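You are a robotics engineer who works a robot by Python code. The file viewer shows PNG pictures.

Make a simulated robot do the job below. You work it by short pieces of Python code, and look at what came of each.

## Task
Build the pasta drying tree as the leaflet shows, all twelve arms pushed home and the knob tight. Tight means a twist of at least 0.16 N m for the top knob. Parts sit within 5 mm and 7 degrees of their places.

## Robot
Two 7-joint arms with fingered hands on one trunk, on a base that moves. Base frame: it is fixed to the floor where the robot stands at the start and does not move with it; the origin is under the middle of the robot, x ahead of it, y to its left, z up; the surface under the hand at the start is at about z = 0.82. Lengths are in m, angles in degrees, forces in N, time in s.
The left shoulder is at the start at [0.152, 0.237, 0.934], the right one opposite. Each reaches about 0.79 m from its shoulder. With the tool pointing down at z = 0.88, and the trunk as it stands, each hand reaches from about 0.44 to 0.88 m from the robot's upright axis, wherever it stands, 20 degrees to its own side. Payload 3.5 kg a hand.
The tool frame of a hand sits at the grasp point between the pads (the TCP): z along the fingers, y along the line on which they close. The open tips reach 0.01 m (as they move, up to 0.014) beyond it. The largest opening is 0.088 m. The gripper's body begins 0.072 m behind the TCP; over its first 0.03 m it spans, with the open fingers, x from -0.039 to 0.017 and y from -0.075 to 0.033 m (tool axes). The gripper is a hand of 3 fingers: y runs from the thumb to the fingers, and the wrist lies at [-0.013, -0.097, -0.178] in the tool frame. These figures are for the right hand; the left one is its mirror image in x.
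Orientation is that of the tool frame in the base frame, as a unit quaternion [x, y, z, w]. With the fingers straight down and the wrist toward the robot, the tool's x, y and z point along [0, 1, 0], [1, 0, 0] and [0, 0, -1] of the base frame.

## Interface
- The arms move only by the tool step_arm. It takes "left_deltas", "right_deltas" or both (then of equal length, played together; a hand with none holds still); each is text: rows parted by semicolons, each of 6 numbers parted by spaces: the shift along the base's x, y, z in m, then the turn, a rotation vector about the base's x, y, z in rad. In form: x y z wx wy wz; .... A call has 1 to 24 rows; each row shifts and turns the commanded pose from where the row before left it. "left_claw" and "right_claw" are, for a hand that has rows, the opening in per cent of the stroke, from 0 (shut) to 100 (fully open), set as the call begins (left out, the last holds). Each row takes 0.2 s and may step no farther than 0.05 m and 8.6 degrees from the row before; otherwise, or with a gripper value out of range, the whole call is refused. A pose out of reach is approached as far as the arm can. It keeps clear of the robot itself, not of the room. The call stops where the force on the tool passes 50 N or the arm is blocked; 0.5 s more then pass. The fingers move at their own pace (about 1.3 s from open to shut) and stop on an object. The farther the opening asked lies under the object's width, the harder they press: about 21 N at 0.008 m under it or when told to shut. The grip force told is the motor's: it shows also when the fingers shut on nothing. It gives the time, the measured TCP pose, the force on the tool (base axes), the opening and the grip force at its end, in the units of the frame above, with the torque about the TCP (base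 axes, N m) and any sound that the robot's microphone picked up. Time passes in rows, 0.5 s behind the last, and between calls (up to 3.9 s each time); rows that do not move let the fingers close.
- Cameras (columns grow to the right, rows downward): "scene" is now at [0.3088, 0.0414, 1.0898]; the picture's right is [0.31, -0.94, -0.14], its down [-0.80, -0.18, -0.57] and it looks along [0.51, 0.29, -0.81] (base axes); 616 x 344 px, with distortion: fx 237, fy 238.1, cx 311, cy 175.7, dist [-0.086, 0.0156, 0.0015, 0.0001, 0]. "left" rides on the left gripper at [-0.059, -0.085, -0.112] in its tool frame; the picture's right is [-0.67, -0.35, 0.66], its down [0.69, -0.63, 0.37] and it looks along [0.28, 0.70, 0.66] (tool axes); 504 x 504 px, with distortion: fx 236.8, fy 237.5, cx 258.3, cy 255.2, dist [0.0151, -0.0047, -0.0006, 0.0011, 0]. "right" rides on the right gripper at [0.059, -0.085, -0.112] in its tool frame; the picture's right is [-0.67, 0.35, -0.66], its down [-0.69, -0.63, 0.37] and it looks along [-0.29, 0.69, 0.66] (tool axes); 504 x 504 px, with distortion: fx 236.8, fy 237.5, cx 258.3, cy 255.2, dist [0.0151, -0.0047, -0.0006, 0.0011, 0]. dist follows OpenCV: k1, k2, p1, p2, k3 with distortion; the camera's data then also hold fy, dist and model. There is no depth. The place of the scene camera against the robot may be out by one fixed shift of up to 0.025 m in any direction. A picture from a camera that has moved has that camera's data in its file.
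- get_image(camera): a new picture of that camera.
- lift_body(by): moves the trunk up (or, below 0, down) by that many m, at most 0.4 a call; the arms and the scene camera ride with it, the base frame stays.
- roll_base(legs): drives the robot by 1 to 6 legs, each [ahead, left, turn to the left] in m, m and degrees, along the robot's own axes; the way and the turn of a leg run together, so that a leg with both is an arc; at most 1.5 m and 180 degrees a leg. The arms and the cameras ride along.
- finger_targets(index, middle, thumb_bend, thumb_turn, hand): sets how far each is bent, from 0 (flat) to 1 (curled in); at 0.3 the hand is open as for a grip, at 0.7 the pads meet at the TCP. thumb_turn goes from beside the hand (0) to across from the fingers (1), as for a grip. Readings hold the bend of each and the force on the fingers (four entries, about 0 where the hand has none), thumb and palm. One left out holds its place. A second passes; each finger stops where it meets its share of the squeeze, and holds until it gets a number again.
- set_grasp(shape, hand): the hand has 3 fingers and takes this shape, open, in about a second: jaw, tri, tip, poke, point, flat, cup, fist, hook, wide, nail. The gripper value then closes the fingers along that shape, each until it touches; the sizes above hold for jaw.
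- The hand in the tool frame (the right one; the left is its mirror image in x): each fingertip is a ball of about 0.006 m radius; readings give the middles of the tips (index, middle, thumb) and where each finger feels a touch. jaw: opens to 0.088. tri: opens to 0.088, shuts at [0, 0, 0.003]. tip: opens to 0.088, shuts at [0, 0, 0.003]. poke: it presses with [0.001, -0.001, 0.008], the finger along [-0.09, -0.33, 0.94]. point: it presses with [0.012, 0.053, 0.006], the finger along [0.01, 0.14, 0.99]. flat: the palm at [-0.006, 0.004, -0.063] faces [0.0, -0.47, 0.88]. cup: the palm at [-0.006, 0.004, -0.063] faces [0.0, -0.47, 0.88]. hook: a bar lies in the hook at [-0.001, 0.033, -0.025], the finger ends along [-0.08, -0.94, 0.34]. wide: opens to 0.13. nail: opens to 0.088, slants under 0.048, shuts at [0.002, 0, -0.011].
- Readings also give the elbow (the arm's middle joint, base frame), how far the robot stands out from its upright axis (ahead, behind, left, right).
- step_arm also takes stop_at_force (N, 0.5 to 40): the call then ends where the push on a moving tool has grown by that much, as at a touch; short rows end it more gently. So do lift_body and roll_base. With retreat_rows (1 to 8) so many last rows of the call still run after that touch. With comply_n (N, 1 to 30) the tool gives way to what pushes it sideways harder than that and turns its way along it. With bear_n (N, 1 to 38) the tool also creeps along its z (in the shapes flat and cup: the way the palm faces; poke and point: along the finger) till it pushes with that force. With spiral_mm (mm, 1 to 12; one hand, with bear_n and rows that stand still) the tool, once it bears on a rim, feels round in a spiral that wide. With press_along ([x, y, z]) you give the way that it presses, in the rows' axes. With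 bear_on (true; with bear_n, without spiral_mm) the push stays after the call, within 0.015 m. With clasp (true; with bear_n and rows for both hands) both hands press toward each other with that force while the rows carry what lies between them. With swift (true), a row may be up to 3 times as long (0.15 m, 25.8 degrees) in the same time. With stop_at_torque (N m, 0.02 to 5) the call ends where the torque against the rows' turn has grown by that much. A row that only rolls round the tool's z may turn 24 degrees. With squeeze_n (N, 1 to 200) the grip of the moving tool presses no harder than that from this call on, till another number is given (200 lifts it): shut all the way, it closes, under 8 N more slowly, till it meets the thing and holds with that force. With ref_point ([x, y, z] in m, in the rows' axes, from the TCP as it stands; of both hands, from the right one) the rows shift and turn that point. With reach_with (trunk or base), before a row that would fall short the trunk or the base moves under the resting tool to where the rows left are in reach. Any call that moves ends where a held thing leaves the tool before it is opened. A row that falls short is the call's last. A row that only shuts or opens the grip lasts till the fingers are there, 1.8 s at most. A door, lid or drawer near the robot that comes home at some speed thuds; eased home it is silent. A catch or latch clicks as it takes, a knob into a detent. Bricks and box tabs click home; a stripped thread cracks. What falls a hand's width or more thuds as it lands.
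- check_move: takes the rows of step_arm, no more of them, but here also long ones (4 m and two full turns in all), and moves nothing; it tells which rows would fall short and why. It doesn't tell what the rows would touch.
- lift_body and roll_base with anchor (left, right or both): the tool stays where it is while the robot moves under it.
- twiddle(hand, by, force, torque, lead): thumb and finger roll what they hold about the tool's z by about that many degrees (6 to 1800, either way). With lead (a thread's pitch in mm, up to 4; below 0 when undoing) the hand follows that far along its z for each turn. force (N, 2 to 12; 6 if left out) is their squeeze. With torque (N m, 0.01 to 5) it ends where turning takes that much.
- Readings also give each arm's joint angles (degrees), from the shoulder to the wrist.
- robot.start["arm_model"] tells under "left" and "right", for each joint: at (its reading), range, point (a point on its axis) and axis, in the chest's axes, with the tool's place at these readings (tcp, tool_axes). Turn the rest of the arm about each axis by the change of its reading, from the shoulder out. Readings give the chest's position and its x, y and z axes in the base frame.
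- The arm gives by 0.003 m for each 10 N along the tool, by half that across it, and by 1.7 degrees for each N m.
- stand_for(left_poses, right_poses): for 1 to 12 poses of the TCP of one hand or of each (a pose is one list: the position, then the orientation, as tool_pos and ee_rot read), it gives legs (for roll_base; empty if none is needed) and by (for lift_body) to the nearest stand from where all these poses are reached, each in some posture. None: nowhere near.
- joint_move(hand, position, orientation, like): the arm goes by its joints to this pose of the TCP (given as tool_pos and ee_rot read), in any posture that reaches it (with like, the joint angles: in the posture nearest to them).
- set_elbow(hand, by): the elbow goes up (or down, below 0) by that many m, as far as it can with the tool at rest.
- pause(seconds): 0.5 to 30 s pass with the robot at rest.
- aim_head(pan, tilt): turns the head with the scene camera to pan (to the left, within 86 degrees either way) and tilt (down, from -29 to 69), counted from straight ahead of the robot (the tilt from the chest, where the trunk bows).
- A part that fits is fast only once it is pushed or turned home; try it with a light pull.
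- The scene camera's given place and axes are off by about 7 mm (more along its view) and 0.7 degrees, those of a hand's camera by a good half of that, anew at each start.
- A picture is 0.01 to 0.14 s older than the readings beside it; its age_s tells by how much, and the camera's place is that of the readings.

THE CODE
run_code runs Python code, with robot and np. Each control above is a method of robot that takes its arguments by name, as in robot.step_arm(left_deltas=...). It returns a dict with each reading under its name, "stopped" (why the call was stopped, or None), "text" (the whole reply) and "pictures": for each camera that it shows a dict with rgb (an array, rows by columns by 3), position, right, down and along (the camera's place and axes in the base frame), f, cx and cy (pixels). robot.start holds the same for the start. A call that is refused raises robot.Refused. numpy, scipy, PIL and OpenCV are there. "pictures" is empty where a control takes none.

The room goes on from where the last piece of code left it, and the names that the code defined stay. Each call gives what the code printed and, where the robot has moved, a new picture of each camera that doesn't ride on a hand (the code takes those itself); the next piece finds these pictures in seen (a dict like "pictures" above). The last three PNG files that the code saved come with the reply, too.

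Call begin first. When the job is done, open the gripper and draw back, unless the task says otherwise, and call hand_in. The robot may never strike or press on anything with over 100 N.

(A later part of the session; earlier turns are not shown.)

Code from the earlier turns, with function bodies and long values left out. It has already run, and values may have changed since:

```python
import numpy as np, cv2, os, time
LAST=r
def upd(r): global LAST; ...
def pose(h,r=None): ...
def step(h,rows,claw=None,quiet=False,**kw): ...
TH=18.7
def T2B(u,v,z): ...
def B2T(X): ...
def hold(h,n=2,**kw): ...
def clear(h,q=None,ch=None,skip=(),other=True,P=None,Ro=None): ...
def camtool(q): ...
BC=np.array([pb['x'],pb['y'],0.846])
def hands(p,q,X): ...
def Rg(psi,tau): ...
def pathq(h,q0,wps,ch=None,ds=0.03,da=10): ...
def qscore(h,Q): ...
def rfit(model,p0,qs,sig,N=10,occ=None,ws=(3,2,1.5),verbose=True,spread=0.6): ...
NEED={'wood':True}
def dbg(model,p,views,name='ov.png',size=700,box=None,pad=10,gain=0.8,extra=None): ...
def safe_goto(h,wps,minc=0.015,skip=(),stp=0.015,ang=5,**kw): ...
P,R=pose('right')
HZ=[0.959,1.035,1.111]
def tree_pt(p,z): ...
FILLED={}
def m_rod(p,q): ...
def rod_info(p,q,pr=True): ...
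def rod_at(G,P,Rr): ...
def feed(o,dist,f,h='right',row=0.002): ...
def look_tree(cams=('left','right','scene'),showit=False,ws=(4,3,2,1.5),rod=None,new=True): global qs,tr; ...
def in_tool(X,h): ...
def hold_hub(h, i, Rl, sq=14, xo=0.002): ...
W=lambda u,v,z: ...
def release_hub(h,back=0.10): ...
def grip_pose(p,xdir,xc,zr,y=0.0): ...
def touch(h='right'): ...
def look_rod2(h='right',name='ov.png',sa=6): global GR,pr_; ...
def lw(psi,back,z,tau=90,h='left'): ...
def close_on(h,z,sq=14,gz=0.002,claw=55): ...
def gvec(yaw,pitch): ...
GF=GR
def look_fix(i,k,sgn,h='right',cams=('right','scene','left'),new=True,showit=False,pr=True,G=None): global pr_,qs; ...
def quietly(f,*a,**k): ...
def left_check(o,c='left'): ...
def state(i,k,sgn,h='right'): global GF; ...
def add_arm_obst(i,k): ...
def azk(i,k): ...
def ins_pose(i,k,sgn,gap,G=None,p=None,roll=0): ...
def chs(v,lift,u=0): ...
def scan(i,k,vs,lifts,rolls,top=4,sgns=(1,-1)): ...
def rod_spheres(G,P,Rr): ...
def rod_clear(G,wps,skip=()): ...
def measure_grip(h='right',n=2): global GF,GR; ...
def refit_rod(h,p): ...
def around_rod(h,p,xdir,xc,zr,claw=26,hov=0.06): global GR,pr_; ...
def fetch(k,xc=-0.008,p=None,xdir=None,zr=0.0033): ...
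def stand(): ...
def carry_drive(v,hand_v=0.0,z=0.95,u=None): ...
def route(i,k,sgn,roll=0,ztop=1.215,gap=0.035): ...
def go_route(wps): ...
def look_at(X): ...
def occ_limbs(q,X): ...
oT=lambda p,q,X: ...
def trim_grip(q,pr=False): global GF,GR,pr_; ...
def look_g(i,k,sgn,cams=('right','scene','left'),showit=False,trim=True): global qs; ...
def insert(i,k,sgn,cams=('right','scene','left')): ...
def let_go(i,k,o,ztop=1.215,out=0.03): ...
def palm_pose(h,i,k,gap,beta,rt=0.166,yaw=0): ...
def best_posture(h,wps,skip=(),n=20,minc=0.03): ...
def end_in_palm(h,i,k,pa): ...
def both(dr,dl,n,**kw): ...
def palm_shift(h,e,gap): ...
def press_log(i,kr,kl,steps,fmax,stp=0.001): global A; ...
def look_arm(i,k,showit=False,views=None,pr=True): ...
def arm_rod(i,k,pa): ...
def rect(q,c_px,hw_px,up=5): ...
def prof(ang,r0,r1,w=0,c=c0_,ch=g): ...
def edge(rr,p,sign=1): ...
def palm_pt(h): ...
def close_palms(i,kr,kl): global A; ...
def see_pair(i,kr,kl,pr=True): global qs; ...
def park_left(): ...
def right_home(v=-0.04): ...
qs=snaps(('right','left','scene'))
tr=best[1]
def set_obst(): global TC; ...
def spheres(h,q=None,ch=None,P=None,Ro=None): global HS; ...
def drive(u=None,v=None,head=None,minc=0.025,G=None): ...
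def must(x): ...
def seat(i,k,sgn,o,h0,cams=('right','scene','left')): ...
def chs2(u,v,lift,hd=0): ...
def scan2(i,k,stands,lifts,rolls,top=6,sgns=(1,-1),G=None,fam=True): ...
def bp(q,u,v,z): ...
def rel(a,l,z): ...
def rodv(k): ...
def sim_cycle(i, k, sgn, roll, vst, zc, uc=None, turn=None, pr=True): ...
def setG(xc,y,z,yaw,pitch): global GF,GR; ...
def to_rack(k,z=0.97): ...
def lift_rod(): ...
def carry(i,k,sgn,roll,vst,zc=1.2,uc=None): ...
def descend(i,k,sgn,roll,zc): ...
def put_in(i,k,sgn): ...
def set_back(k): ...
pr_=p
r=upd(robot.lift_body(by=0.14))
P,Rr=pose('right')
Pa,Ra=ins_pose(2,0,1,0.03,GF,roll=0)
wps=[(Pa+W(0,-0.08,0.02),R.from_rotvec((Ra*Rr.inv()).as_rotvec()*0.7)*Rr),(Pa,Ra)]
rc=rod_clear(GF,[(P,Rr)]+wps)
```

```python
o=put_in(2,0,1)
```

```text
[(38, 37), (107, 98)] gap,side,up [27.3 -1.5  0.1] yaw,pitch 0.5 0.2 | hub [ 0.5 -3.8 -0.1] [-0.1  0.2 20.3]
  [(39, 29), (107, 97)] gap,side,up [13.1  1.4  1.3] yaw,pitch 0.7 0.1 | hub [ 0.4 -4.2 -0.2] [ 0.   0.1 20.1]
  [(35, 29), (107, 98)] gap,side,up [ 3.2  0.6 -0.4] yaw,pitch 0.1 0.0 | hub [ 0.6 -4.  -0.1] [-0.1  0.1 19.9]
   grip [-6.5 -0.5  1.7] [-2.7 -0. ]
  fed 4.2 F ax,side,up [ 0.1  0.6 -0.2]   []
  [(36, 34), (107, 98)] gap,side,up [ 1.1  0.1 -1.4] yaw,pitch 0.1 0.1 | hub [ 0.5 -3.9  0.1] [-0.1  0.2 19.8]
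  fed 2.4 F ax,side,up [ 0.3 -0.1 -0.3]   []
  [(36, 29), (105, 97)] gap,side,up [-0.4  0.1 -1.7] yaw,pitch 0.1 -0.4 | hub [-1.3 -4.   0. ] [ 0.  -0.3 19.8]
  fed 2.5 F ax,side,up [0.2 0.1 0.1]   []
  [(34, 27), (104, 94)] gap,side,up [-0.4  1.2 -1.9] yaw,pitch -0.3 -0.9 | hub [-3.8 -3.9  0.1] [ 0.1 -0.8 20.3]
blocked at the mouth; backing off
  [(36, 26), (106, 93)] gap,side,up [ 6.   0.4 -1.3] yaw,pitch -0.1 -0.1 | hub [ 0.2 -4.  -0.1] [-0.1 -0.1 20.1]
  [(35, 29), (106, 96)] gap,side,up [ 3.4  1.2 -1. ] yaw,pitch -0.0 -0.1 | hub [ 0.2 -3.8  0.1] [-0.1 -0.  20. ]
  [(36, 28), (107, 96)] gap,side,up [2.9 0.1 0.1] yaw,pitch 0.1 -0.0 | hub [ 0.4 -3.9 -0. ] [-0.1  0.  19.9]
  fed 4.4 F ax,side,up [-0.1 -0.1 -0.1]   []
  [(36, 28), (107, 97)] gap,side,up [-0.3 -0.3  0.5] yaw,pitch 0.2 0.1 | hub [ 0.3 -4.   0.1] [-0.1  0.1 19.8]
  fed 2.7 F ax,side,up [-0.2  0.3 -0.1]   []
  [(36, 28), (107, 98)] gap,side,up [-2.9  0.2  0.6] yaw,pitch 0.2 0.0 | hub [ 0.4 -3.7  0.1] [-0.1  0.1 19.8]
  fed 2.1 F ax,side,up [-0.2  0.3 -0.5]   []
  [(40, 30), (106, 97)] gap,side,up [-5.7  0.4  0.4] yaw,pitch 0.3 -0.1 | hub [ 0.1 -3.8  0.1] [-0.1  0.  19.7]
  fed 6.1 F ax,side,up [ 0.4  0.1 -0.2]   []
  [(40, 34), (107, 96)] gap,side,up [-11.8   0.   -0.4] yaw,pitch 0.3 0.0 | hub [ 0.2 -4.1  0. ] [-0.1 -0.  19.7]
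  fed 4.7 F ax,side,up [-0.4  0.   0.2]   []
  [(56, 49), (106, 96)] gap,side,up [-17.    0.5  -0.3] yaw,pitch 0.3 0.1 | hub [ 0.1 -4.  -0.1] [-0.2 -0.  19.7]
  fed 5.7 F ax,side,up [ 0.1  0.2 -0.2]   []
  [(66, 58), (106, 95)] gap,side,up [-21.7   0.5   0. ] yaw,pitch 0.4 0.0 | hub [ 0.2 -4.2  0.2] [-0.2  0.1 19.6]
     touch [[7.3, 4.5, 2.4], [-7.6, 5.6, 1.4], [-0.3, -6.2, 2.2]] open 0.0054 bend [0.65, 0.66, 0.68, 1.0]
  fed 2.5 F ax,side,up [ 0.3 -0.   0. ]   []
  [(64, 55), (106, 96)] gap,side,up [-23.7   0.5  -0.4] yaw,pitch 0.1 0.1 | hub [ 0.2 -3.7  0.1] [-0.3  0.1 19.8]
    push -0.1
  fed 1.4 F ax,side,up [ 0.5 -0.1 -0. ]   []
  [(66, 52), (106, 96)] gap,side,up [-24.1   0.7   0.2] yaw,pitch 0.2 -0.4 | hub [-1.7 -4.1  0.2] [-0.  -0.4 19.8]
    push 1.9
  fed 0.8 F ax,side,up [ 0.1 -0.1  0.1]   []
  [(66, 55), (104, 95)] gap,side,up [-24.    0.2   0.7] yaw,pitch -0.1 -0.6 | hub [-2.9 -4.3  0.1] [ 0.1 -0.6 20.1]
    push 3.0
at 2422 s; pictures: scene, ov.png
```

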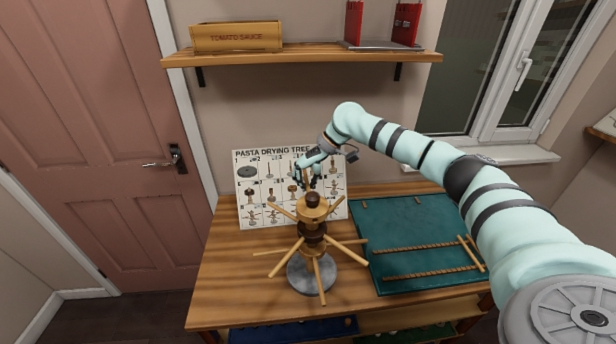

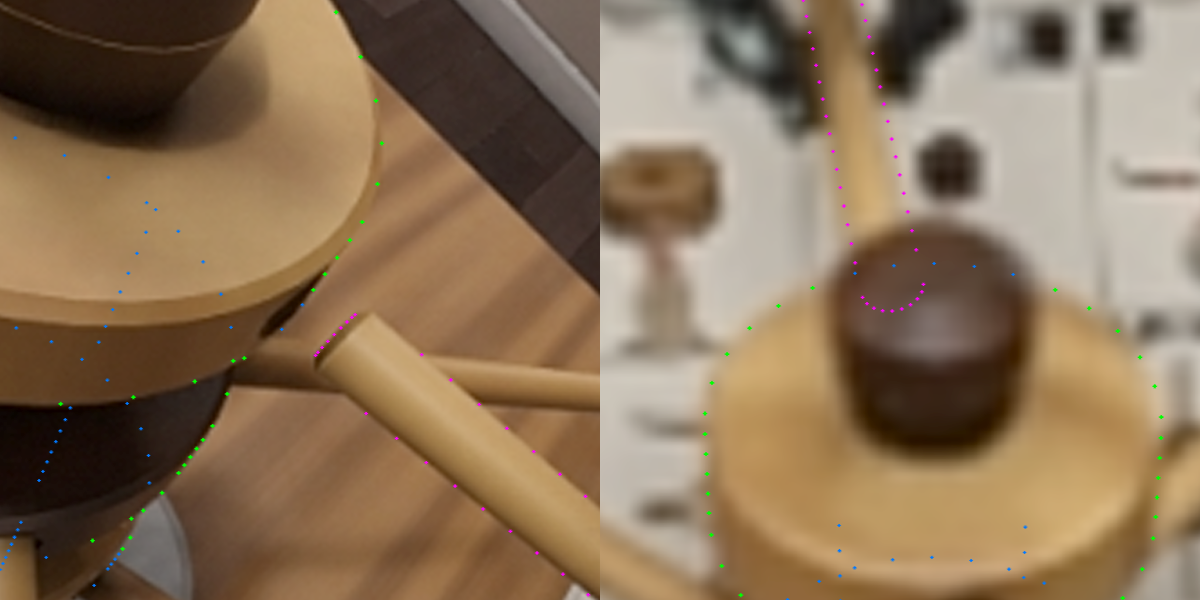

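```python
step('right',[np.r_[o['d']*0.0005,0,0,0]]*3+[np.zeros(6)]*2,quiet=True)
must(let_go(2,0,o,ztop=None,out=0.02))
P,Rr=pose('right'); print(B2T(P))
must(safe_goto('right',[(P+W(0,-0.03,0.02),Rr),(T2B(0.53,0.17,1.19),Rg(95,0))],minc=0.015,stp=0.02)); hold('right',2)
look_tree(cams=('right','scene'),ws=(6,4,3,2,1.5)); set_obst()
for ik_ in FILLED: look_arm(*ik_)
```

```text
tree [(40, 33), (106, 98)] foot [ 0.4 -3.9  0.1] top [-0.3 -3.6  0.1] yaws [21.3 64.3 20. ]
  arm (2, 0) depth 23.0 droop 1.6 yaw -0.4 [(27, 26)] end pts [0]
[0.5858 0.2993 1.1557]
path 15 (0.048, 'arm20') [50, 77, -38, 78, 149, -99, -34]
  tree [(103, 95), (105, 96)] foot [-0.1 -4.1  0. ] top [-0.1 -3.9  0. ] yaws [21.3 64.3 20.3]
  arm (0, 3) depth 25.5 droop 1.8 yaw -1.7 [(48, 37), (38, 27)] end pts [11, 10]
  arm (0, 1) depth 25.2 droop 1.7 yaw 1.1 [(0, 0), (39, 29)] end pts [0, 9]
  arm (0, 2) depth 23.7 droop 2.7 yaw 0.2 [(32, 30), (52, 43)] end pts [10, 10]
  arm (0, 0) depth 24.0 droop 2.4 yaw -0.6 [(23, 23), (0, 0)] end pts [0, 0]
  arm (1, 0) depth 23.8 droop 2.1 yaw -0.8 [(13, 13), (48, 46)] end pts [0, 10]
  arm (1, 1) depth 25.0 droop 1.8 yaw 2.8 [(43, 39), (50, 33)] end pts [10, 10]
  arm (1, 3) depth 25.8 droop 1.7 yaw 0.6 [(50, 38), (37, 32)] end pts [10, 10]
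  arm (1, 2) depth 24.9 droop 1.4 yaw -0.8 [(50, 41), (50, 29)] end pts [10, 10]
  arm (2, 0) depth 23.9 droop 2.4 yaw -0.1 [(7, 7), (41, 40)] end pts [0, 10]
at 2437 s; pictures: scene, ov.png
```

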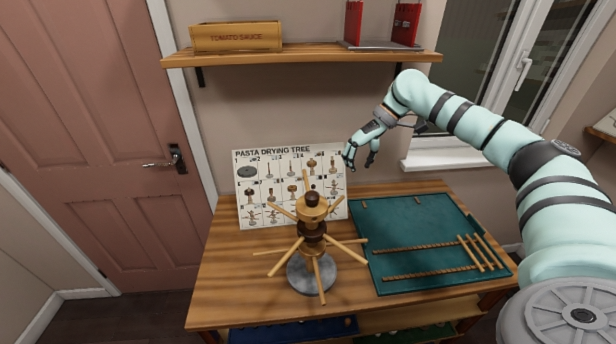

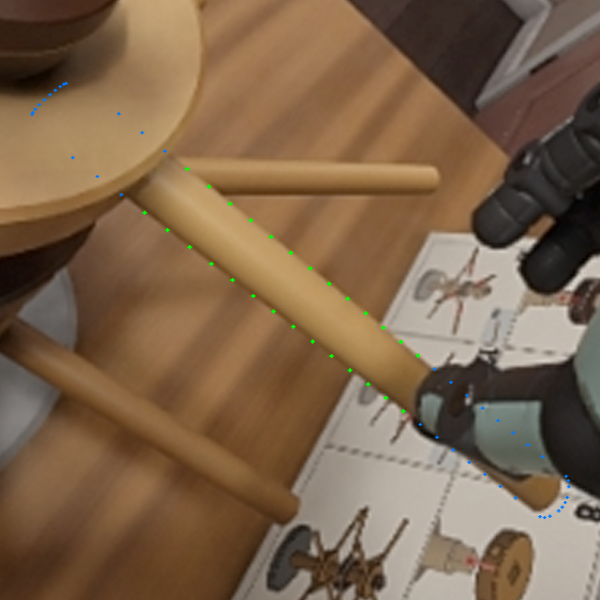

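```python
drive(head=TH); drive(u=0,v=0.0)
r=upd(robot.lift_body(by=-0.055)); print(r['chest position'],B2T(pose('right')[0]))
must(to_rack(9)); look_at(tree_pt(tr,1.0)+W(0,-0.1,0))
look_tree(cams=('right','scene'),ws=(6,4,3,2,1.5)); look_arm(2,0); look_arm(0,0); look_arm(1,0)
print(fetch(9,zr=0.0038))
```

```text
drive clearance (0.066, 'knobtop')
robot T [-0.0435  0.3704] head 18.6 trunk [-0.407, 0.047] out [0.511, 0.261, 0.67, 0.569]
  stop None []
  drive clearance (0.209, 'arm12')
robot T [0.0026 0.0052] head 18.4 trunk [-0.407, 0.047] out [0.51, 0.262, 0.67, 0.569]
  stop None []
[-0.0195, -0.0017, 1.2792] [ 0.4696 -0.3864  1.1355]
path 18 (0.11, 'rack') [39, 53, -35, 82, 125, -91, -42]
  tree [(166, 149), (118, 90)] foot [-0.4 -4.2 -0. ] top [-0.2 -3.5 -0. ] yaws [21.3 64.3 20.3]
  arm (2, 0) depth 24.5 droop 2.0 yaw -0.9 [(49, 47), (45, 40)] end pts [10, 10]
  arm (0, 0) depth 25.8 droop 1.8 yaw -1.1 [(44, 42), (23, 22)] end pts [10, 10]
  arm (1, 0) depth 22.3 droop 3.5 yaw -0.7 [(19, 19), (0, 0)] end pts [3, 0]
   y,z [ 2.5 27.7] [(43, 43)] zw 0.8427   y,z [-3.3  3.5] [(41, 41)] zw 0.8419   y,z [-0.6  2.9] [(40, 40)] zw 0.8432   y,z [0.  3.5] [(42, 42)] zw 0.8426
     touch [[7.8, 5.9, 2.2], [-7.0, 5.7, 3.0], [0.0, -6.1, 2.6]] open 0.0036 bend [0.65, 0.66, 0.69, 1.0]
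  closed F [ 0.28  0.36 -0.13] [4.8, 4.7, 0.0, 0.0, 9.8, 0.0]
  rod: centre x -8.8 at x=0 y,z [-0.1  2. ] yaw,pitch [-1.5 -0.4] [(41, 41)] tips [[8.5, 9.2, 2.9], [-7.0, 10.1, 3.2], [-0.5, -9.8, 3.4]] [4.7, 4.7] 9.9
     touch [[6.7, 6.4, 1.6], [-6.9, 5.8, 1.6], [0.2, -5.9, 1.2]] open 0.0054 bend [0.67, 0.66, 0.68, 1.0]
True
at 2468 s; pictures: scene
```

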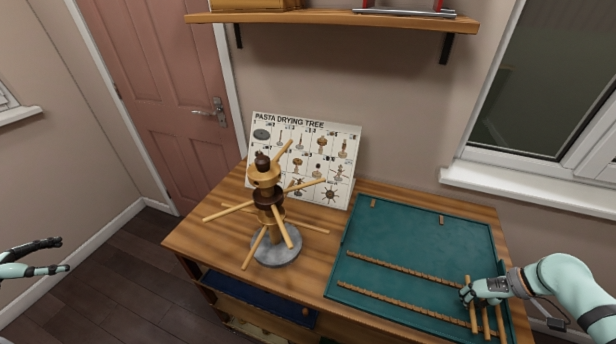

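```python
set_back(9)
print(fetch(9,zr=0.0046))
upd(robot.pause(seconds=3)); measure_grip(); touch('right')
```

```text
down 12.7
None [0.06 0.34 0.05]
   y,z [ 2.2 27.6] [(43, 42)] zw 0.8437   y,z [-0.3  5.3] [(43, 42)] zw 0.8423   y,z [-0.9  5.1] [(42, 42)] zw 0.8435
     touch [[6.6, 6.1, 4.2], [-7.2, 5.7, 4.2], [0.1, -5.8, 3.7]] open 0.0056 bend [0.66, 0.66, 0.68, 1.0]
  closed F [0.03 0.17 0.56] [4.9, 4.7, 0.1, 0.0, 9.7, 0.0]
  rod: centre x -9.0 at x=0 y,z [-0.3  4.3] yaw,pitch [ 1.3 -0. ] [(40, 40)] tips [[7.8, 10.6, 4.3], [-8.5, 9.8, 3.5], [0.4, -8.6, 3.4]] [5.0, 4.1] 9.2
     touch [[8.1, 6.5, 3.8], [-8.5, 6.8, 3.8], [1.2, -4.0, 4.1]] open 0.0061 bend [0.65, 0.66, 0.68, 1.0]
True
  rod: centre x -9.0 at x=0 y,z [-0.4  4.3] yaw,pitch [ 1.3 -0.1] [(39, 39)] tips [[7.8, 10.6, 4.3], [-8.5, 9.8, 3.5], [0.4, -8.6, 3.4]] [5.1, 4.2] 9.2
     touch [[7.8, 7.2, 3.7], [-8.4, 5.9, 4.5], [0.9, -5.2, 4.4]] open 0.0061 bend [0.65, 0.66, 0.68, 1.0]
at 2490 s; pictures: scene
```

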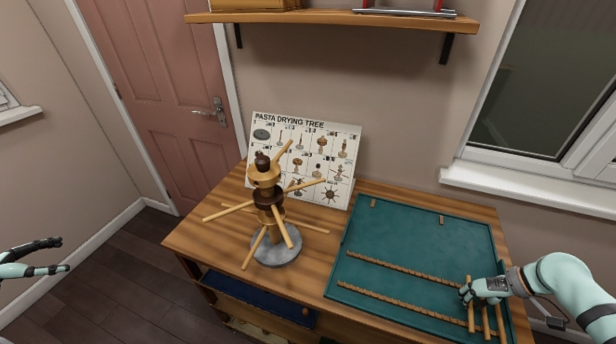

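```python
lift_rod()
for vst in (0.42,0.48):
  for roll in (0,10):
    for zc in (1.215,1.24): sim_cycle(2,1,-1,roll,vst,zc)
```

```text
path 40 (0.287, 'handleL') [39, 53, -34, 83, 124, -91, -41]
  rod: centre x -9.0 at x=0 y,z [-0.3  4.3] yaw,pitch [ 1.4 -0. ] [(44, 44)] tips [[7.8, 10.6, 4.3], [-8.5, 9.8, 3.5], [0.4, -8.6, 3.4]] [5.0, 4.1] 9.1
     touch [[8.6, 6.9, 3.3], [-8.2, 6.4, 4.4], [1.4, -5.0, 3.5]] open 0.006 bend [0.65, 0.66, 0.68, 1.0]
0 0.42 1.215 None turn 40 (0.111, 'rack') [95, 30, -63, 96, 99, -115, 117] drive (0.053, 'knobtop') down 49 (0.053, 'h3') [80, 37, -66, 107, 84, -107, 114] (0.032, 'h3')
0 0.42 1.24 None turn 40 (0.111, 'rack') [99, 31, -64, 94, 103, -115, 116] drive (0.076, 'knobtop') down 49 (0.053, 'h3') [81, 38, -68, 107, 85, -105, 114] (0.032, 'h3')
10 0.42 1.215 None turn 40 (0.111, 'rack') [99, 29, -67, 87, 110, -111, 110] drive (0.046, 'knobtop') down 50 (0.053, 'h3') [85, 37, -69, 99, 96, -103, 107] (0.032, 'h3')
10 0.42 1.24 None turn 40 (0.111, 'rack') [103, 30, -67, 85, 114, -111, 109] drive (0.068, 'knobtop') down 50 (0.053, 'h3') [86, 38, -71, 99, 96, -101, 107] (0.032, 'h3')
0 0.48 1.215 None turn 38 (0.111, 'rack') [91, 40, -61, 104, 100, -114, 114] drive (0.053, 'knobtop') down 47 (0.053, 'h3') [75, 47, -63, 113, 84, -104, 108] (0.032, 'h3')
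0 0.48 1.24 None turn 38 (0.111, 'rack') [95, 41, -62, 103, 104, -114, 113] drive (0.076, 'knobtop') down 46 (0.053, 'h3') [76, 48, -65, 113, 84, -103, 109] (0.032, 'h3')
10 0.48 1.215 None turn 39 (0.111, 'rack') [96, 40, -66, 95, 111, -110, 108] drive (0.046, 'knobtop') down 53 (0.053, 'h3') [80, 47, -66, 105, 96, -102, 103] (0.032, 'h3')
10 0.48 1.24 None turn 39 (0.111, 'rack') [99, 40, -66, 93, 115, -111, 107] drive (0.068, 'knobtop') down 49 (0.053, 'h3') [81, 48, -68, 105, 96, -100, 102] (0.032, 'h3')
at 2492 s; pictures: scene
```

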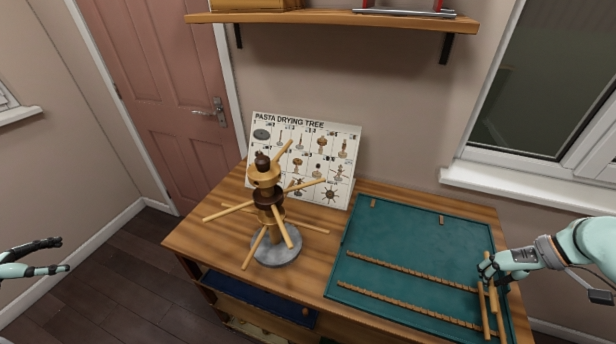

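```python
o=carry(2,1,-1,0,0.45,1.225); touch('right')
o=put_in(2,1,-1)
```

```text
0 0.45 1.225 None turn 40 (0.111, 'rack') [95, 35, -63, 100, 101, -115, 115] drive (0.062, 'knobtop') down 49 (0.053, 'h3') [78, 43, -66, 110, 84, -105, 112] (0.032, 'h3')
  drive clearance (0.056, 'knobtop')
robot T [-0.0057  0.4369] head 18.6 trunk [-0.353, 0.102] out [0.521, 0.262, 0.672, 0.347]
  stop None ['right_touch: [[0.0085, 0.0069, 0.0035], [-0.0081, 0.0051, 0.0036], [0.0012, -0.0059, 0.0041]]']
     touch [[7.9, 7.1, 3.1], [-7.9, 6.5, 3.6], [1.7, -5.1, 3.5]] open 0.0056 bend [0.65, 0.66, 0.68, 1.0]
  tree [(94, 82), (106, 90)] foot [-0.5 -4.9  0.2] top [-1.1 -3.4  0.2] yaws [21.3 64.3 20.6]
(0.033, 'h3')
path 49 (0.095, 'arm11') [84, 30, -69, 101, 85, -107, 117]
   (grip not re-measured [(40, 29)] )
  [(107, 91), (75, 69)] gap,side,up [33.5 -1.7  0.5] yaw,pitch -0.1 -0.3 | hub [-0.6 -3.7  0.2] [-0.2 -0.1 20.5]
     touch [[8.2, 6.5, 4.0], [-8.3, 6.1, 5.0], [0.2, -5.1, 3.4]] open 0.0055 bend [0.65, 0.66, 0.68, 1.0]
   (grip not re-measured [(40, 29)] )
  [(107, 90), (75, 67)] gap,side,up [33.5 -1.7  0.5] yaw,pitch -0.1 -0.3 | hub [-0.6 -3.7  0.2] [-0.2 -0.1 20.5]
   (grip not re-measured [(42, 28)] )
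  [(107, 89), (75, 67)] gap,side,up [12.1  0.3  0.3] yaw,pitch -0.0 -0.3 | hub [-1.  -3.7  0.1] [-0.1 -0.3 20.5]
   (grip not re-measured [(43, 29)] )
  [(100, 86), (78, 72)] gap,side,up [ 4.9  0.  -0.4] yaw,pitch 0.2 -0.4 | hub [-0.9 -3.8  0.2] [-0.1 -0.2 20.2]
   grip [-9.  -0.6  4.3] [ 1.4 -0. ]
   (grip not re-measured [(42, 26)] )
  [(85, 71), (78, 74)] gap,side,up [ 2.   0.1 -0.5] yaw,pitch 0.2 -0.4 | hub [-1.1 -3.6  0. ] [-0.1 -0.3 20.3]
  fed 2.8 F ax,side,up [ 0.1 -0.4 -0.1]   []
  [(80, 69), (77, 71)] gap,side,up [-0.9  0.3 -0.5] yaw,pitch 0.0 -0.3 | hub [-1.4 -3.2 -0. ] [-0.1 -0.4 20.3]
  fed 2.8 F ax,side,up [ 0.1  0.4 -0.3]   []
  [(79, 73), (79, 72)] gap,side,up [-3.4  0.2  0.3] yaw,pitch -0.4 -0.5 | hub [-1.4 -4.   0. ] [ 0.1 -0.3 20.8]
  fed 3.6 F ax,side,up [ 0.2 -0.   0. ]   []
  [(77, 67), (79, 72)] gap,side,up [-6.6 -0.5 -0.3] yaw,pitch -1.0 -0.5 | hub [-1.4 -3.9  0.1] [ 0.1 -0.3 21.4]
  fed 5.4 F ax,side,up [-0.1 -0.2  0.2]   []
  [(78, 68), (80, 75)] gap,side,up [-11.8  -1.   -0.9] yaw,pitch -2.0 -0.5 | hub [-1.4 -3.8  0.2] [ 0.  -0.3 22.4]
  fed 6.9 F ax,side,up [ 0.2 -0.2 -0.4]   []
  [(74, 64), (81, 72)] gap,side,up [-18.8  -1.   -0.6] yaw,pitch -2.2 -0.5 | hub [-1.5 -4.5  0.2] [ 0.2 -0.3 22.7]
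  fed 2.3 F ax,side,up [0.3 0.3 0.3]   []
  [(75, 59), (84, 78)] gap,side,up [-19.4  -1.7  -0.5] yaw,pitch -2.1 -0.9 | hub [-1.1 -6.   0.3] [ 0.5 -0.1 22.5]
  fed 5.6 F ax,side,up [-0.  -0.3  0.4]   []
  [(75, 56), (83, 74)] gap,side,up [-21.5  -1.    0.3] yaw,pitch -1.8 -1.6 | hub [-2.1 -9.3  0.4] [ 1.2 -0.  22.2]
     touch [[7.7, 7.0, 4.3], [-8.0, 6.1, 3.9], [0.7, -5.4, 3.7]] open 0.0055 bend [0.65, 0.66, 0.68, 1.0]
  fed 1.0 F ax,side,up [0.8 0.1 0.9]   []
  [(75, 54), (83, 70)] gap,side,up [-21.7  -1.1  -1.1] yaw,pitch -1.6 -1.7 | hub [-2.  -9.8  0.3] [ 1.2 -0.  21.9]
    push 0.4
  fed 0.7 F ax,side,up [ 0.7 -0.   0.5]   []
  [(75, 56), (86, 76)] gap,side,up [-21.4  -1.3  -0.3] yaw,pitch -2.0 -2.2 | hub [ -1.6 -12.    0.3] [ 1.7  0.2 22.4]
    push 2.7
at 2529 s; pictures: scene, ov.png
```

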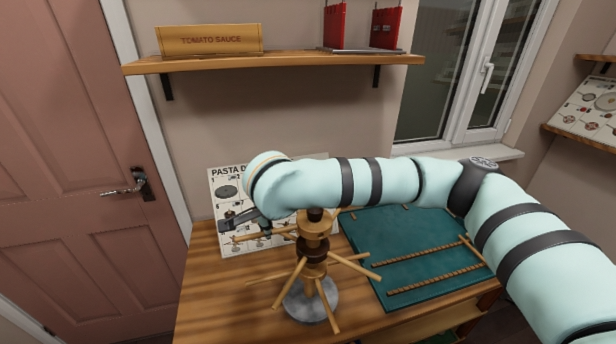

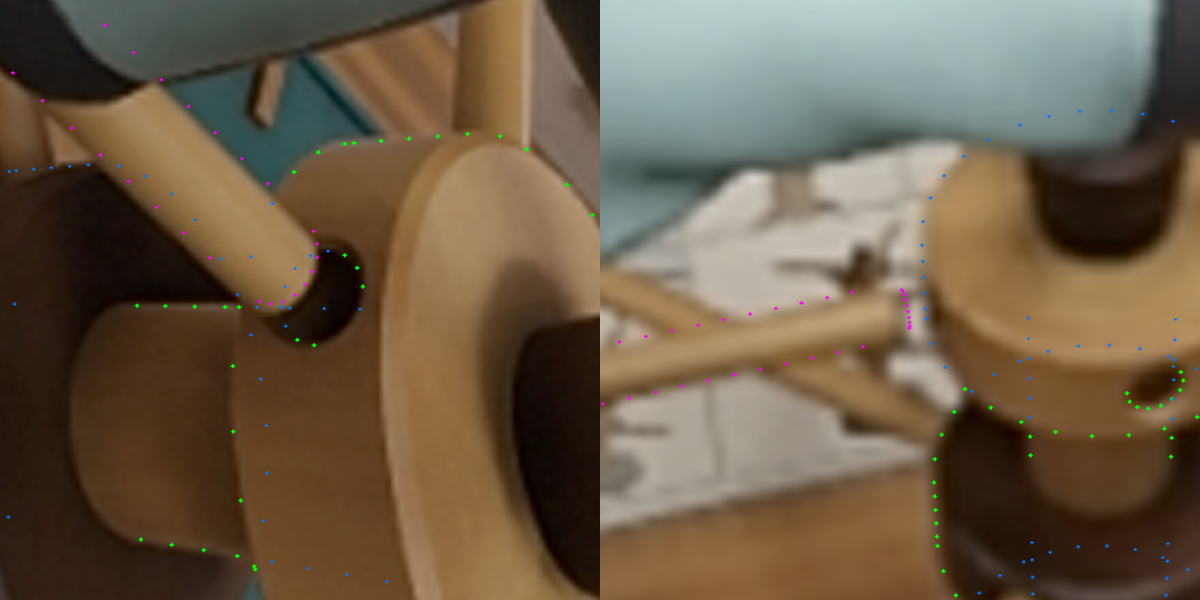

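```python
step('right',[np.r_[o['d']*0.0007,0,0,0]]*10+[np.zeros(6)]*3,quiet=True); touch('right')
o=look_g(2,1,-1,('right','scene'),trim=False)
q=qs[0]; NEED['wood']=False; p0=rod_at(GF,*camtool(q))
oc=lambda p,q,X: hands(p,q,X)|(np.linalg.norm((X-tree_pt(tr,1.0))[:,:2],axis=1)<0.042)
p=rfit(m_rod,p0,[q],dict(x=.001,y=.001,z=.001,az=1,el=1),occ=oc,N=10,ws=(5,3,2),verbose=False); print(p['_q']); c,a,m=rod_info(p,q,True)
dbg(m_rod,p,[q],size=900,extra=lambda q:m_rod(p0,q))
```

```text
touch [[7.6, 6.5, 3.7], [-8.1, 5.9, 3.8], [1.0, -4.8, 3.2]] open 0.0055 bend [0.65, 0.66, 0.68, 1.0]
  [(73, 56), (80, 74)] gap,side,up [-21.2  -0.6  -0.1] yaw,pitch -2.2 -0.7 | hub [-1.8 -4.9  0.1] [ 0.3 -0.4 22.6]
[(27, 25)]
  rod: centre x -9.0 at x=0 y,z [-0.7  4.6] yaw,pitch [ 1.3 -0. ] [(27, 25)] tips [[7.8, 10.6, 4.3], [-8.5, 9.8, 3.5], [0.4, -8.6, 3.4]] [4.6, 4.6] 8.9
at 2532 s; pictures: scene, ov.png
```

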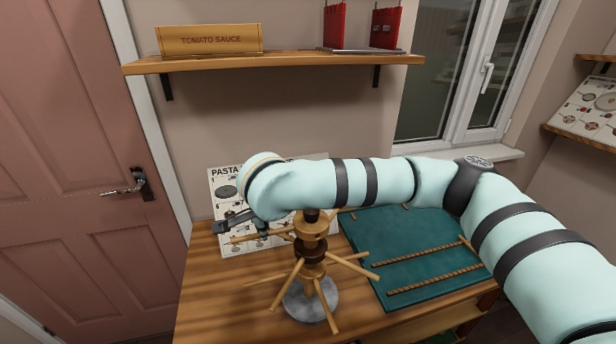

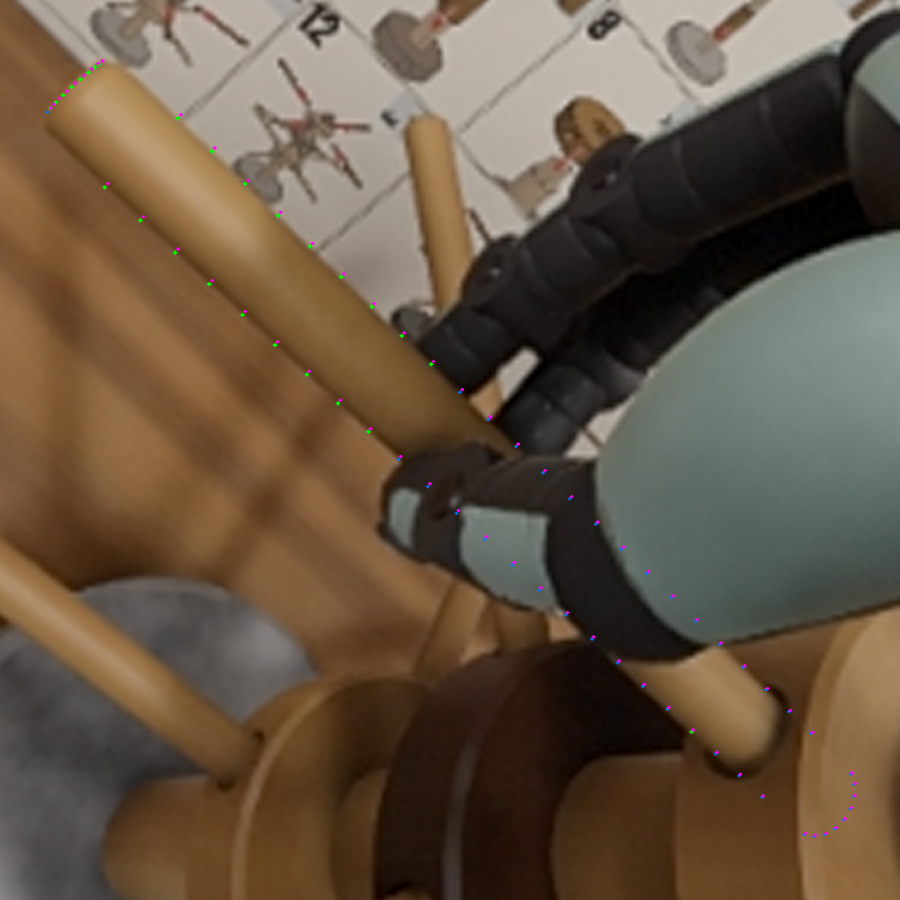

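```python
look_tree(cams=('right','scene'),showit=True,rod=pr_)
for ik_ in ((2,0),(1,0),(1,1),(1,2),(0,1),(0,2)): look_arm(*ik_)
```

```text
tree [(75, 58), (80, 73)] foot [ 0.2 -4.4  0.2] top [-2.  -4.7  0.2] yaws [21.3 64.3 22.5]
  arm (2, 0) depth 23.0 droop 1.7 yaw 0.0 [(0, 0), (0, 0)] end pts [0, 0]
  arm (1, 0) depth 23.8 droop 1.9 yaw -0.2 [(21, 20), (20, 14)] end pts [10, 0]
  arm (1, 1) depth 25.1 droop 0.3 yaw 2.4 [(34, 32), (49, 29)] end pts [0, 9]
  arm (1, 2) depth 24.6 droop 1.8 yaw -0.5 [(12, 10), (51, 34)] end pts [0, 10]
  arm (0, 1) depth 24.9 droop 0.2 yaw -0.1 [(49, 37), (43, 18)] end pts [9, 9]
  arm (0, 2) depth 25.8 droop 1.1 yaw 0.3 [(13, 13), (50, 48)] end pts [0, 10]
at 2532 s; pictures: ov.png
```

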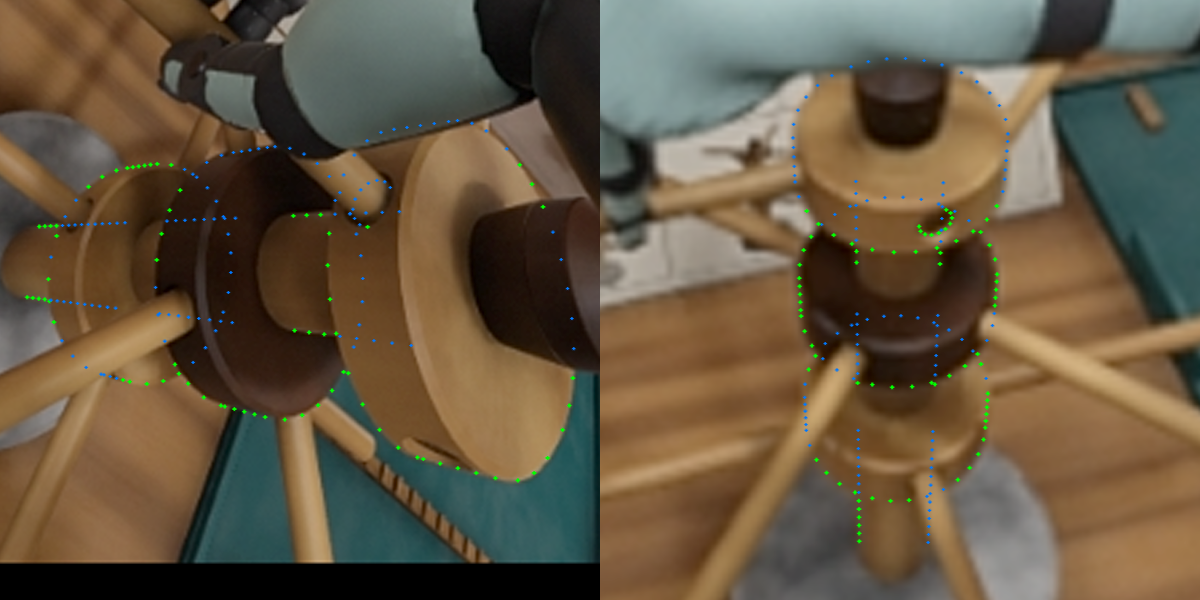

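```python
step('right',[np.r_[W(0.0013,0.0006,0.0003),0,0,0]]+[np.zeros(6)]*3,quiet=True)
tr['a2']=20.6
o=look_g(2,1,-1,('right','scene'),trim=False)
for j in range(4):
    r=feed(o,0.0012,2.0,row=0.0006); tr['a2']=20.6; o=look_g(2,1,-1,('right','scene'),trim=False)
    if B2T(tree_pt(tr,HZ[2]))[1]-B2T(np.r_[BC[:2],0])[1]<-0.0068: break
```

```text
[(74, 58), (82, 75)] gap,side,up [-21.2  -1.1   0.4] yaw,pitch -1.3 -0.5 | hub [-1.7 -4.8  0.2] [ 0.2 -0.4 21.7]
  fed 1.9 F ax,side,up [ 0.2  0.2 -0.1]   []
  [(76, 62), (81, 75)] gap,side,up [-21.7  -1.3   0.1] yaw,pitch -1.1 -0.7 | hub [-1.6 -5.6  0.2] [ 0.3 -0.3 21.6]
  fed 1.8 F ax,side,up [0.4 0.  0.1]   []
  [(75, 56), (84, 77)] gap,side,up [-21.5  -1.3   0.3] yaw,pitch -1.2 -1.2 | hub [-1.3 -7.5  0.3] [ 0.7 -0.1 21.6]
at 2535 s; pictures: scene
```

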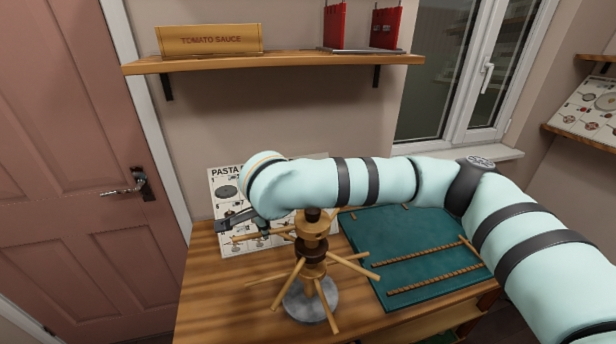

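```python
for dv in ([0,0,0.001],[0,0,-0.002],[0,0,0.001],W(0.0012,0,0),W(-0.0024,0,0),W(0.0012,0,0)):
    step('right',[np.r_[np.array(dv)/2,0,0,0]]*2+[np.zeros(6)]*2,quiet=True,stop_at_force=3); tr['a2']=20.6; o=look_g(2,1,-1,('right','scene'),trim=False)
touch('right')
```

```text
[(75, 63), (84, 75)] gap,side,up [-23.8  -1.5   1.7] yaw,pitch -0.8 -0.8 | hub [-1.3 -5.4  0.2] [ 0.3 -0.1 21.2]
  [(70, 56), (80, 73)] gap,side,up [-23.9  -0.7  -0.1] yaw,pitch -0.7 -0.5 | hub [-1.6 -4.7  0.2] [ 0.1 -0.4 21.1]
  [(71, 60), (82, 71)] gap,side,up [-24.2  -0.4   0.3] yaw,pitch -0.6 -0.6 | hub [-1.6 -5.1  0.3] [ 0.3 -0.3 21. ]
  [(72, 59), (83, 75)] gap,side,up [-24.2  -1.8  -0.2] yaw,pitch -0.7 -0.6 | hub [-1.4 -5.1  0.2] [ 0.2 -0.2 21.2]
  [(70, 57), (83, 74)] gap,side,up [-24.4   0.1   0.9] yaw,pitch -0.5 -0.6 | hub [-2.6 -4.8  0.1] [ 0.4 -0.6 20.9]
  [(73, 59), (82, 76)] gap,side,up [-24.5  -0.4   0.4] yaw,pitch -0.6 -0.5 | hub [-1.7 -4.9  0.2] [ 0.2 -0.4 21.1]
     touch [[7.2, 7.0, 3.6], [-8.4, 6.5, 4.3], [1.9, -5.5, 4.0]] open 0.0054 bend [0.65, 0.66, 0.68, 1.0]
at 2541 s; pictures: scene
```

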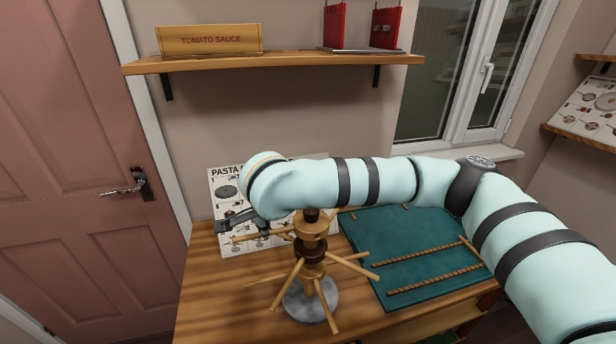

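```python
o=seat(2,1,-1,o,tree_pt(tr,HZ[2]),('right','scene'))
step('right',[np.r_[o['d']*0.0005,0,0,0]]*2+[np.zeros(6)]*2,quiet=True); tr['a2']=20.6
must(let_go(2,1,o,ztop=1.23)); hold('right',2)
look_tree(cams=('right','scene')); set_obst()
for ik_ in ((2,1),(2,0),(1,0),(1,1),(0,1)): look_arm(*ik_)
```

```text
fed 0.8 F ax,side,up [ 0.2 -0.2 -0.3]   []
  [(73, 59), (83, 75)] gap,side,up [-24.9  -0.7   0.5] yaw,pitch -1.0 -0.7 | hub [-1.8 -5.1  0.2] [ 0.3 -0.3 21.4]
    push 0.2
  fed 2.5 F ax,side,up [ 0.5 -0.4  0.3]   []
  [(71, 61), (83, 77)] gap,side,up [-25.2  -1.    0.9] yaw,pitch -1.2 -1.0 | hub [-1.6 -6.5  0.3] [ 0.6 -0.2 21.7]
    push 1.6
  fed 1.1 F ax,side,up [ 0.1  0.2 -0.2]   []
  [(69, 55), (84, 75)] gap,side,up [-25.2  -0.9   0.1] yaw,pitch -1.2 -1.1 | hub [-1.5 -7.4  0.3] [ 0.7 -0.1 21.7]
    push 2.5
  tree [(68, 61), (99, 88)] foot [-0.3 -4.4  0.1] top [-1.5 -5.   0.1] yaws [21.3 64.3 21.1]
  arm (2, 1) depth 24.5 droop -0.2 yaw -0.5 [(26, 22)] end pts [10]
path 51 (0.05, 'arm21') [96, 39, -64, 102, 102, -113, 114]
  tree [(58, 48), (101, 91)] foot [-0.7 -4.5  0.2] top [-1.6 -5.1  0.2] yaws [21.3 64.3 21.4]
  arm (2, 1) depth 23.8 droop 1.9 yaw -1.2 [(53, 37), (52, 37)] end pts [11, 10]
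  arm (2, 0) depth 23.8 droop 2.9 yaw 1.2 [(0, 0), (44, 43)] end pts [0, 10]
  arm (1, 0) depth 23.9 droop 1.4 yaw -0.2 [(46, 27), (36, 30)] end pts [10, 10]
  arm (1, 1) depth 23.9 droop -0.7 yaw 2.3 [(52, 46), (51, 30)] end pts [10, 9]
  arm (0, 1) depth 25.3 droop -0.8 yaw -0.3 [(50, 36), (37, 26)] end pts [10, 8]
at 2552 s; pictures: scene, ov.png
```

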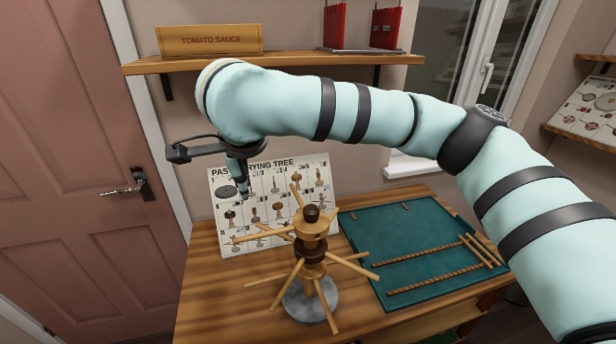

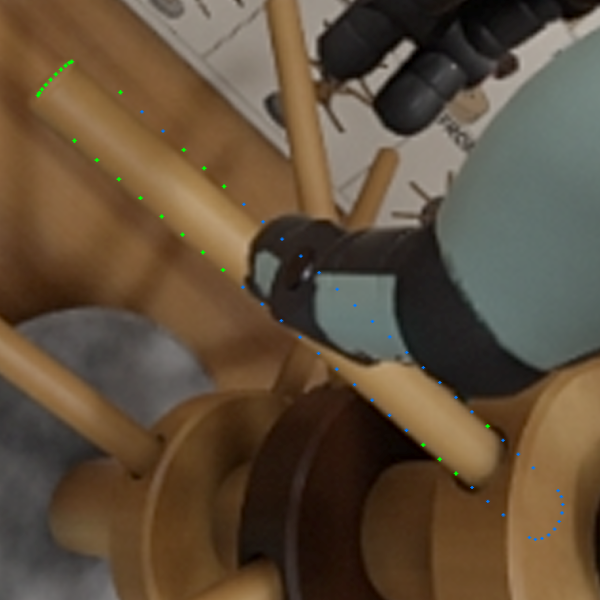

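```python
drive(u=0,v=-0.03,head=TH)
must(to_rack(10)); look_at(tree_pt(tr,1.0)+W(0,-0.1,0))
print(fetch(10,zr=0.0043))
upd(robot.pause(seconds=2)); measure_grip(); touch('right')
```

```text
drive clearance (0.07, 'knobtop')
robot T [ 0.0052 -0.0398] head 19.1 trunk [-0.353, 0.101] out [0.531, 0.262, 0.671, 0.365]
  stop None []
path 38 (0.11, 'rack') [40, 55, -38, 84, 125, -88, -42]
   y,z [ 3.6 28.8] [(39, 33)] zw 0.8429   y,z [-0.1  3.7] [(39, 38)] zw 0.8418   y,z [-1.2  3.4] [(41, 38)] zw 0.8434   y,z [-0.5  4.5] [(38, 36)] zw 0.8421
     touch [[6.6, 5.0, 2.4], [-6.7, 5.0, 3.9], [-0.2, -6.7, 1.8]] open 0.0106 bend [0.67, 0.67, 0.64, 1.0]
  closed F [-0.49  2.31 -0.03] [4.1, 5.0, 0.0, 0.1, 6.8, 0.0]
  rod: centre x -6.4 at x=0 y,z [-1.8  4.4] yaw,pitch [ 0.3 -1.4] [(41, 41)] tips [[7.8, 8.0, 2.7], [-6.8, 7.8, 3.7], [1.1, -11.9, 1.5]] [3.5, 4.5] 8.0
     touch [[8.0, 4.0, 3.4], [-6.8, 3.5, 3.8], [0.7, -7.2, 2.3]] open 0.0063 bend [0.68, 0.68, 0.65, 1.0]
True
  rod: centre x -6.4 at x=0 y,z [-1.9  4.2] yaw,pitch [ 0.2 -1.6] [(41, 41)] tips [[7.8, 8.0, 2.7], [-6.8, 7.8, 3.7], [1.1, -11.9, 1.5]] [3.6, 4.5] 7.9
     touch [[8.8, 4.1, 3.0], [-7.0, 4.1, 3.5], [0.4, -7.2, 2.0]] open 0.0063 bend [0.68, 0.68, 0.65, 1.0]
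at 2584 s; pictures: scene
```

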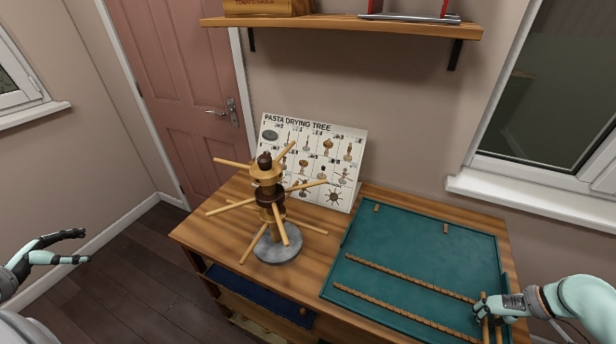

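```python
lift_rod()
for vst in (0.15,0.22,0.3):
  for roll in (0,10): sim_cycle(2,3,1,roll,vst,1.2)
```

```text
path 40 (0.323, 'handleL') [39, 55, -37, 86, 124, -87, -41]
  rod: centre x -6.5 at x=0 y,z [-2.  4.] yaw,pitch [ 0.2 -1.7] [(39, 38)] tips [[7.8, 8.0, 2.7], [-6.8, 7.8, 3.7], [1.1, -11.9, 1.5]] [3.5, 4.4] 8.0
     touch [[8.1, 3.7, 2.9], [-6.8, 3.9, 3.7], [0.2, -7.4, 2.7]] open 0.0063 bend [0.68, 0.68, 0.65, 1.0]
0 0.15 1.2 None turn 37 (0.112, 'rack') [92, 35, -64, 99, 98, -114, 115] drive (0.126, 'h3') down 45 (0.042, 'h3') [86, 22, -69, 92, 85, -109, 117] (0.032, 'h3')
10 0.15 1.2 None turn 38 (0.112, 'rack') [97, 35, -68, 90, 109, -110, 107] drive (0.121, 'h3') down 45 (0.042, 'h3') [91, 22, -72, 84, 97, -104, 109] (0.032, 'h3')
0 0.22 1.2 None turn 34 (0.112, 'rack') [87, 47, -61, 108, 98, -111, 110] drive (0.126, 'h3') down 51 (0.042, 'h3') [81, 34, -67, 103, 85, -109, 115] (0.032, 'h3')
10 0.22 1.2 None turn 36 (0.112, 'rack') [92, 46, -66, 99, 109, -109, 103] drive (0.121, 'h3') down 53 (0.042, 'h3') [86, 34, -70, 95, 97, -104, 108] (0.032, 'h3')
0 0.3 1.2 None turn 36 (0.112, 'rack') [80, 60, -56, 114, 98, -107, 100] drive (0.126, 'h3') down 42 (0.042, 'h3') [74, 47, -62, 112, 84, -106, 108] (0.032, 'h3')
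10 0.3 1.2 None turn 37 (0.112, 'rack') [86, 58, -61, 105, 109, -107, 95] drive (0.121, 'h3') down 53 (0.042, 'h3') [80, 47, -66, 104, 96, -103, 102] (0.032, 'h3')
at 2586 s; pictures: scene
```

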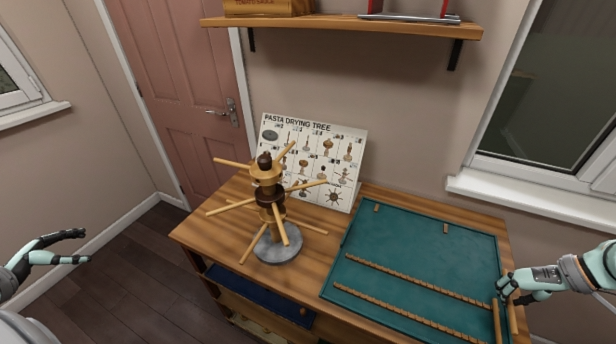

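```python
def wiggle(i,k,sgn,o):
    for dv in ([0,0,0.001],[0,0,-0.002],[0,0,0.001],o['sd']*0.001,-o['sd']*0.002,o['sd']*0.001):
        step('right',[np.r_[np.array(dv)/2,0,0,0]]*2+[np.zeros(6)]*2,quiet=True,stop_at_force=3); o=look_g(i,k,sgn,('right','scene'),trim=False)
    return o
o=carry(2,3,1,0,0.2,1.2); touch('right')
o=put_in(2,3,1)
```

```text
0 0.2 1.2 None turn 38 (0.112, 'rack') [88, 43, -62, 106, 98, -112, 111] drive (0.126, 'h3') down 52 (0.042, 'h3') [83, 31, -68, 100, 85, -110, 116] (0.032, 'h3')
  drive clearance (0.069, 'knobtop')
robot T [-0.0027  0.1992] head 18.4 trunk [-0.354, 0.1] out [0.528, 0.262, 0.671, 0.396]
  stop None ['right_touch: [[0.0072, 0.0038, 0.0025], [-0.0063, 0.0037, 0.0042], [-0.0006, -0.0069, 0.002]]']
     touch [[8.5, 3.3, 3.6], [-7.3, 4.1, 3.2], [0.3, -6.6, 2.1]] open 0.0063 bend [0.68, 0.68, 0.65, 1.0]
  tree [(42, 34), (106, 99)] foot [-0.2 -4.7  0. ] top [-1.1 -5.6  0. ] yaws [21.3 64.3 20.9]
(0.032, 'h3')
path 50 (0.084, 'arm13') [78, 40, -65, 107, 84, -108, 111]
   (grip not re-measured [(39, 23)] )
  [(43, 41), (106, 98)] gap,side,up [34.7  0.3  0.9] yaw,pitch 0.3 -0.2 | hub [-1.1 -5.8 -0. ] [ 0.3 -0.1 20.7]
     touch [[8.5, 4.4, 2.8], [-7.3, 3.8, 3.3], [-0.5, -6.8, 1.9]] open 0.0064 bend [0.68, 0.68, 0.65, 1.0]
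   (grip not re-measured [(39, 23)] )
  [(42, 40), (106, 98)] gap,side,up [34.7  0.4  0.9] yaw,pitch 0.4 -0.1 | hub [-1.1 -5.8 -0. ] [ 0.3 -0.1 20.6]
   (grip not re-measured [(40, 26)] )
  [(41, 33), (95, 87)] gap,side,up [11.4  1.  -1.7] yaw,pitch 0.6 -0.1 | hub [-1.3 -5.8  0.2] [ 0.3  0.  20.4]
   (grip not re-measured [(42, 26)] )
  [(38, 32), (94, 87)] gap,side,up [ 3.9 -0.3 -0.2] yaw,pitch 0.6 -0.0 | hub [-1.4 -5.7  0.2] [ 0.3 -0.  20.4]
   grip [-6.5 -2.   4.3] [ 0.2 -1.7]
  fed 0.4 F ax,side,up [ 0.1 -0.  -0.3]   []
  [(38, 30), (94, 87)] gap,side,up [1.5 0.5 0.2] yaw,pitch 0.6 0.1 | hub [-1.4 -6.1  0.1] [ 0.5  0.  20.4]
  fed 3.4 F ax,side,up [-0.3 -0.1  0.2]   []
  [(39, 31), (93, 86)] gap,side,up [-3.1  0.5  1.1] yaw,pitch 0.8 0.0 | hub [-1.6 -6.1  0.2] [ 0.5 -0.1 20.3]
  fed 2.6 F ax,side,up [ 0.1  0.  -0. ]   []
  [(38, 31), (93, 86)] gap,side,up [-3.6  0.6  0.1] yaw,pitch 0.6 -0.0 | hub [-1.5 -5.5  0.3] [ 0.4 -0.2 20.3]
  fed 3.2 F ax,side,up [-0.   0.2  0.5]   []
  [(42, 33), (93, 84)] gap,side,up [-7.1  0.   0.1] yaw,pitch 0.5 0.0 | hub [-1.5 -5.8  0.2] [ 0.5 -0.1 20.5]
  fed 6.6 F ax,side,up [ 0.2 -0.1  0.2]   []
  [(55, 47), (93, 85)] gap,side,up [-13.7  -0.1  -0.2] yaw,pitch 0.1 -0.0 | hub [-1.4 -5.6  0.3] [ 0.4 -0.1 20.9]
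  fed 6.6 F ax,side,up [-0.1  0.2 -0.5]   []
  [(65, 53), (91, 83)] gap,side,up [-19.3  -0.2  -0.2] yaw,pitch -0.2 -0.1 | hub [-1.5 -5.5  0.2] [ 0.4 -0.1 21.1]
  fed 2.5 F ax,side,up [-0.  -0.1  0.2]   []
  [(66, 52), (92, 85)] gap,side,up [-23.2  -0.2  -0.5] yaw,pitch -0.5 -0.1 | hub [-1.5 -5.3  0.2] [ 0.3 -0.2 21.4]
     touch [[8.3, 3.7, 2.7], [-6.9, 3.8, 3.2], [-0.1, -7.1, 2.1]] open 0.0063 bend [0.68, 0.68, 0.65, 1.0]
  fed 1.5 F ax,side,up [-0.   0.4  0.1]   []
  [(68, 58), (92, 81)] gap,side,up [-23.6  -0.1   0.2] yaw,pitch -0.6 -0.2 | hub [-1.1 -5.2  0.3] [ 0.2 -0.  21.6]
    push 0.1
  fed 2.4 F ax,side,up [ 0.5 -0.2 -0. ]   []
  [(65, 56), (90, 84)] gap,side,up [-23.9  -0.2  -0.7] yaw,pitch -0.6 -0.6 | hub [-1.5 -3.1  0.3] [-0.2 -0.3 21.5]
    push 2.2
at 2617 s; pictures: scene, ov.png
```

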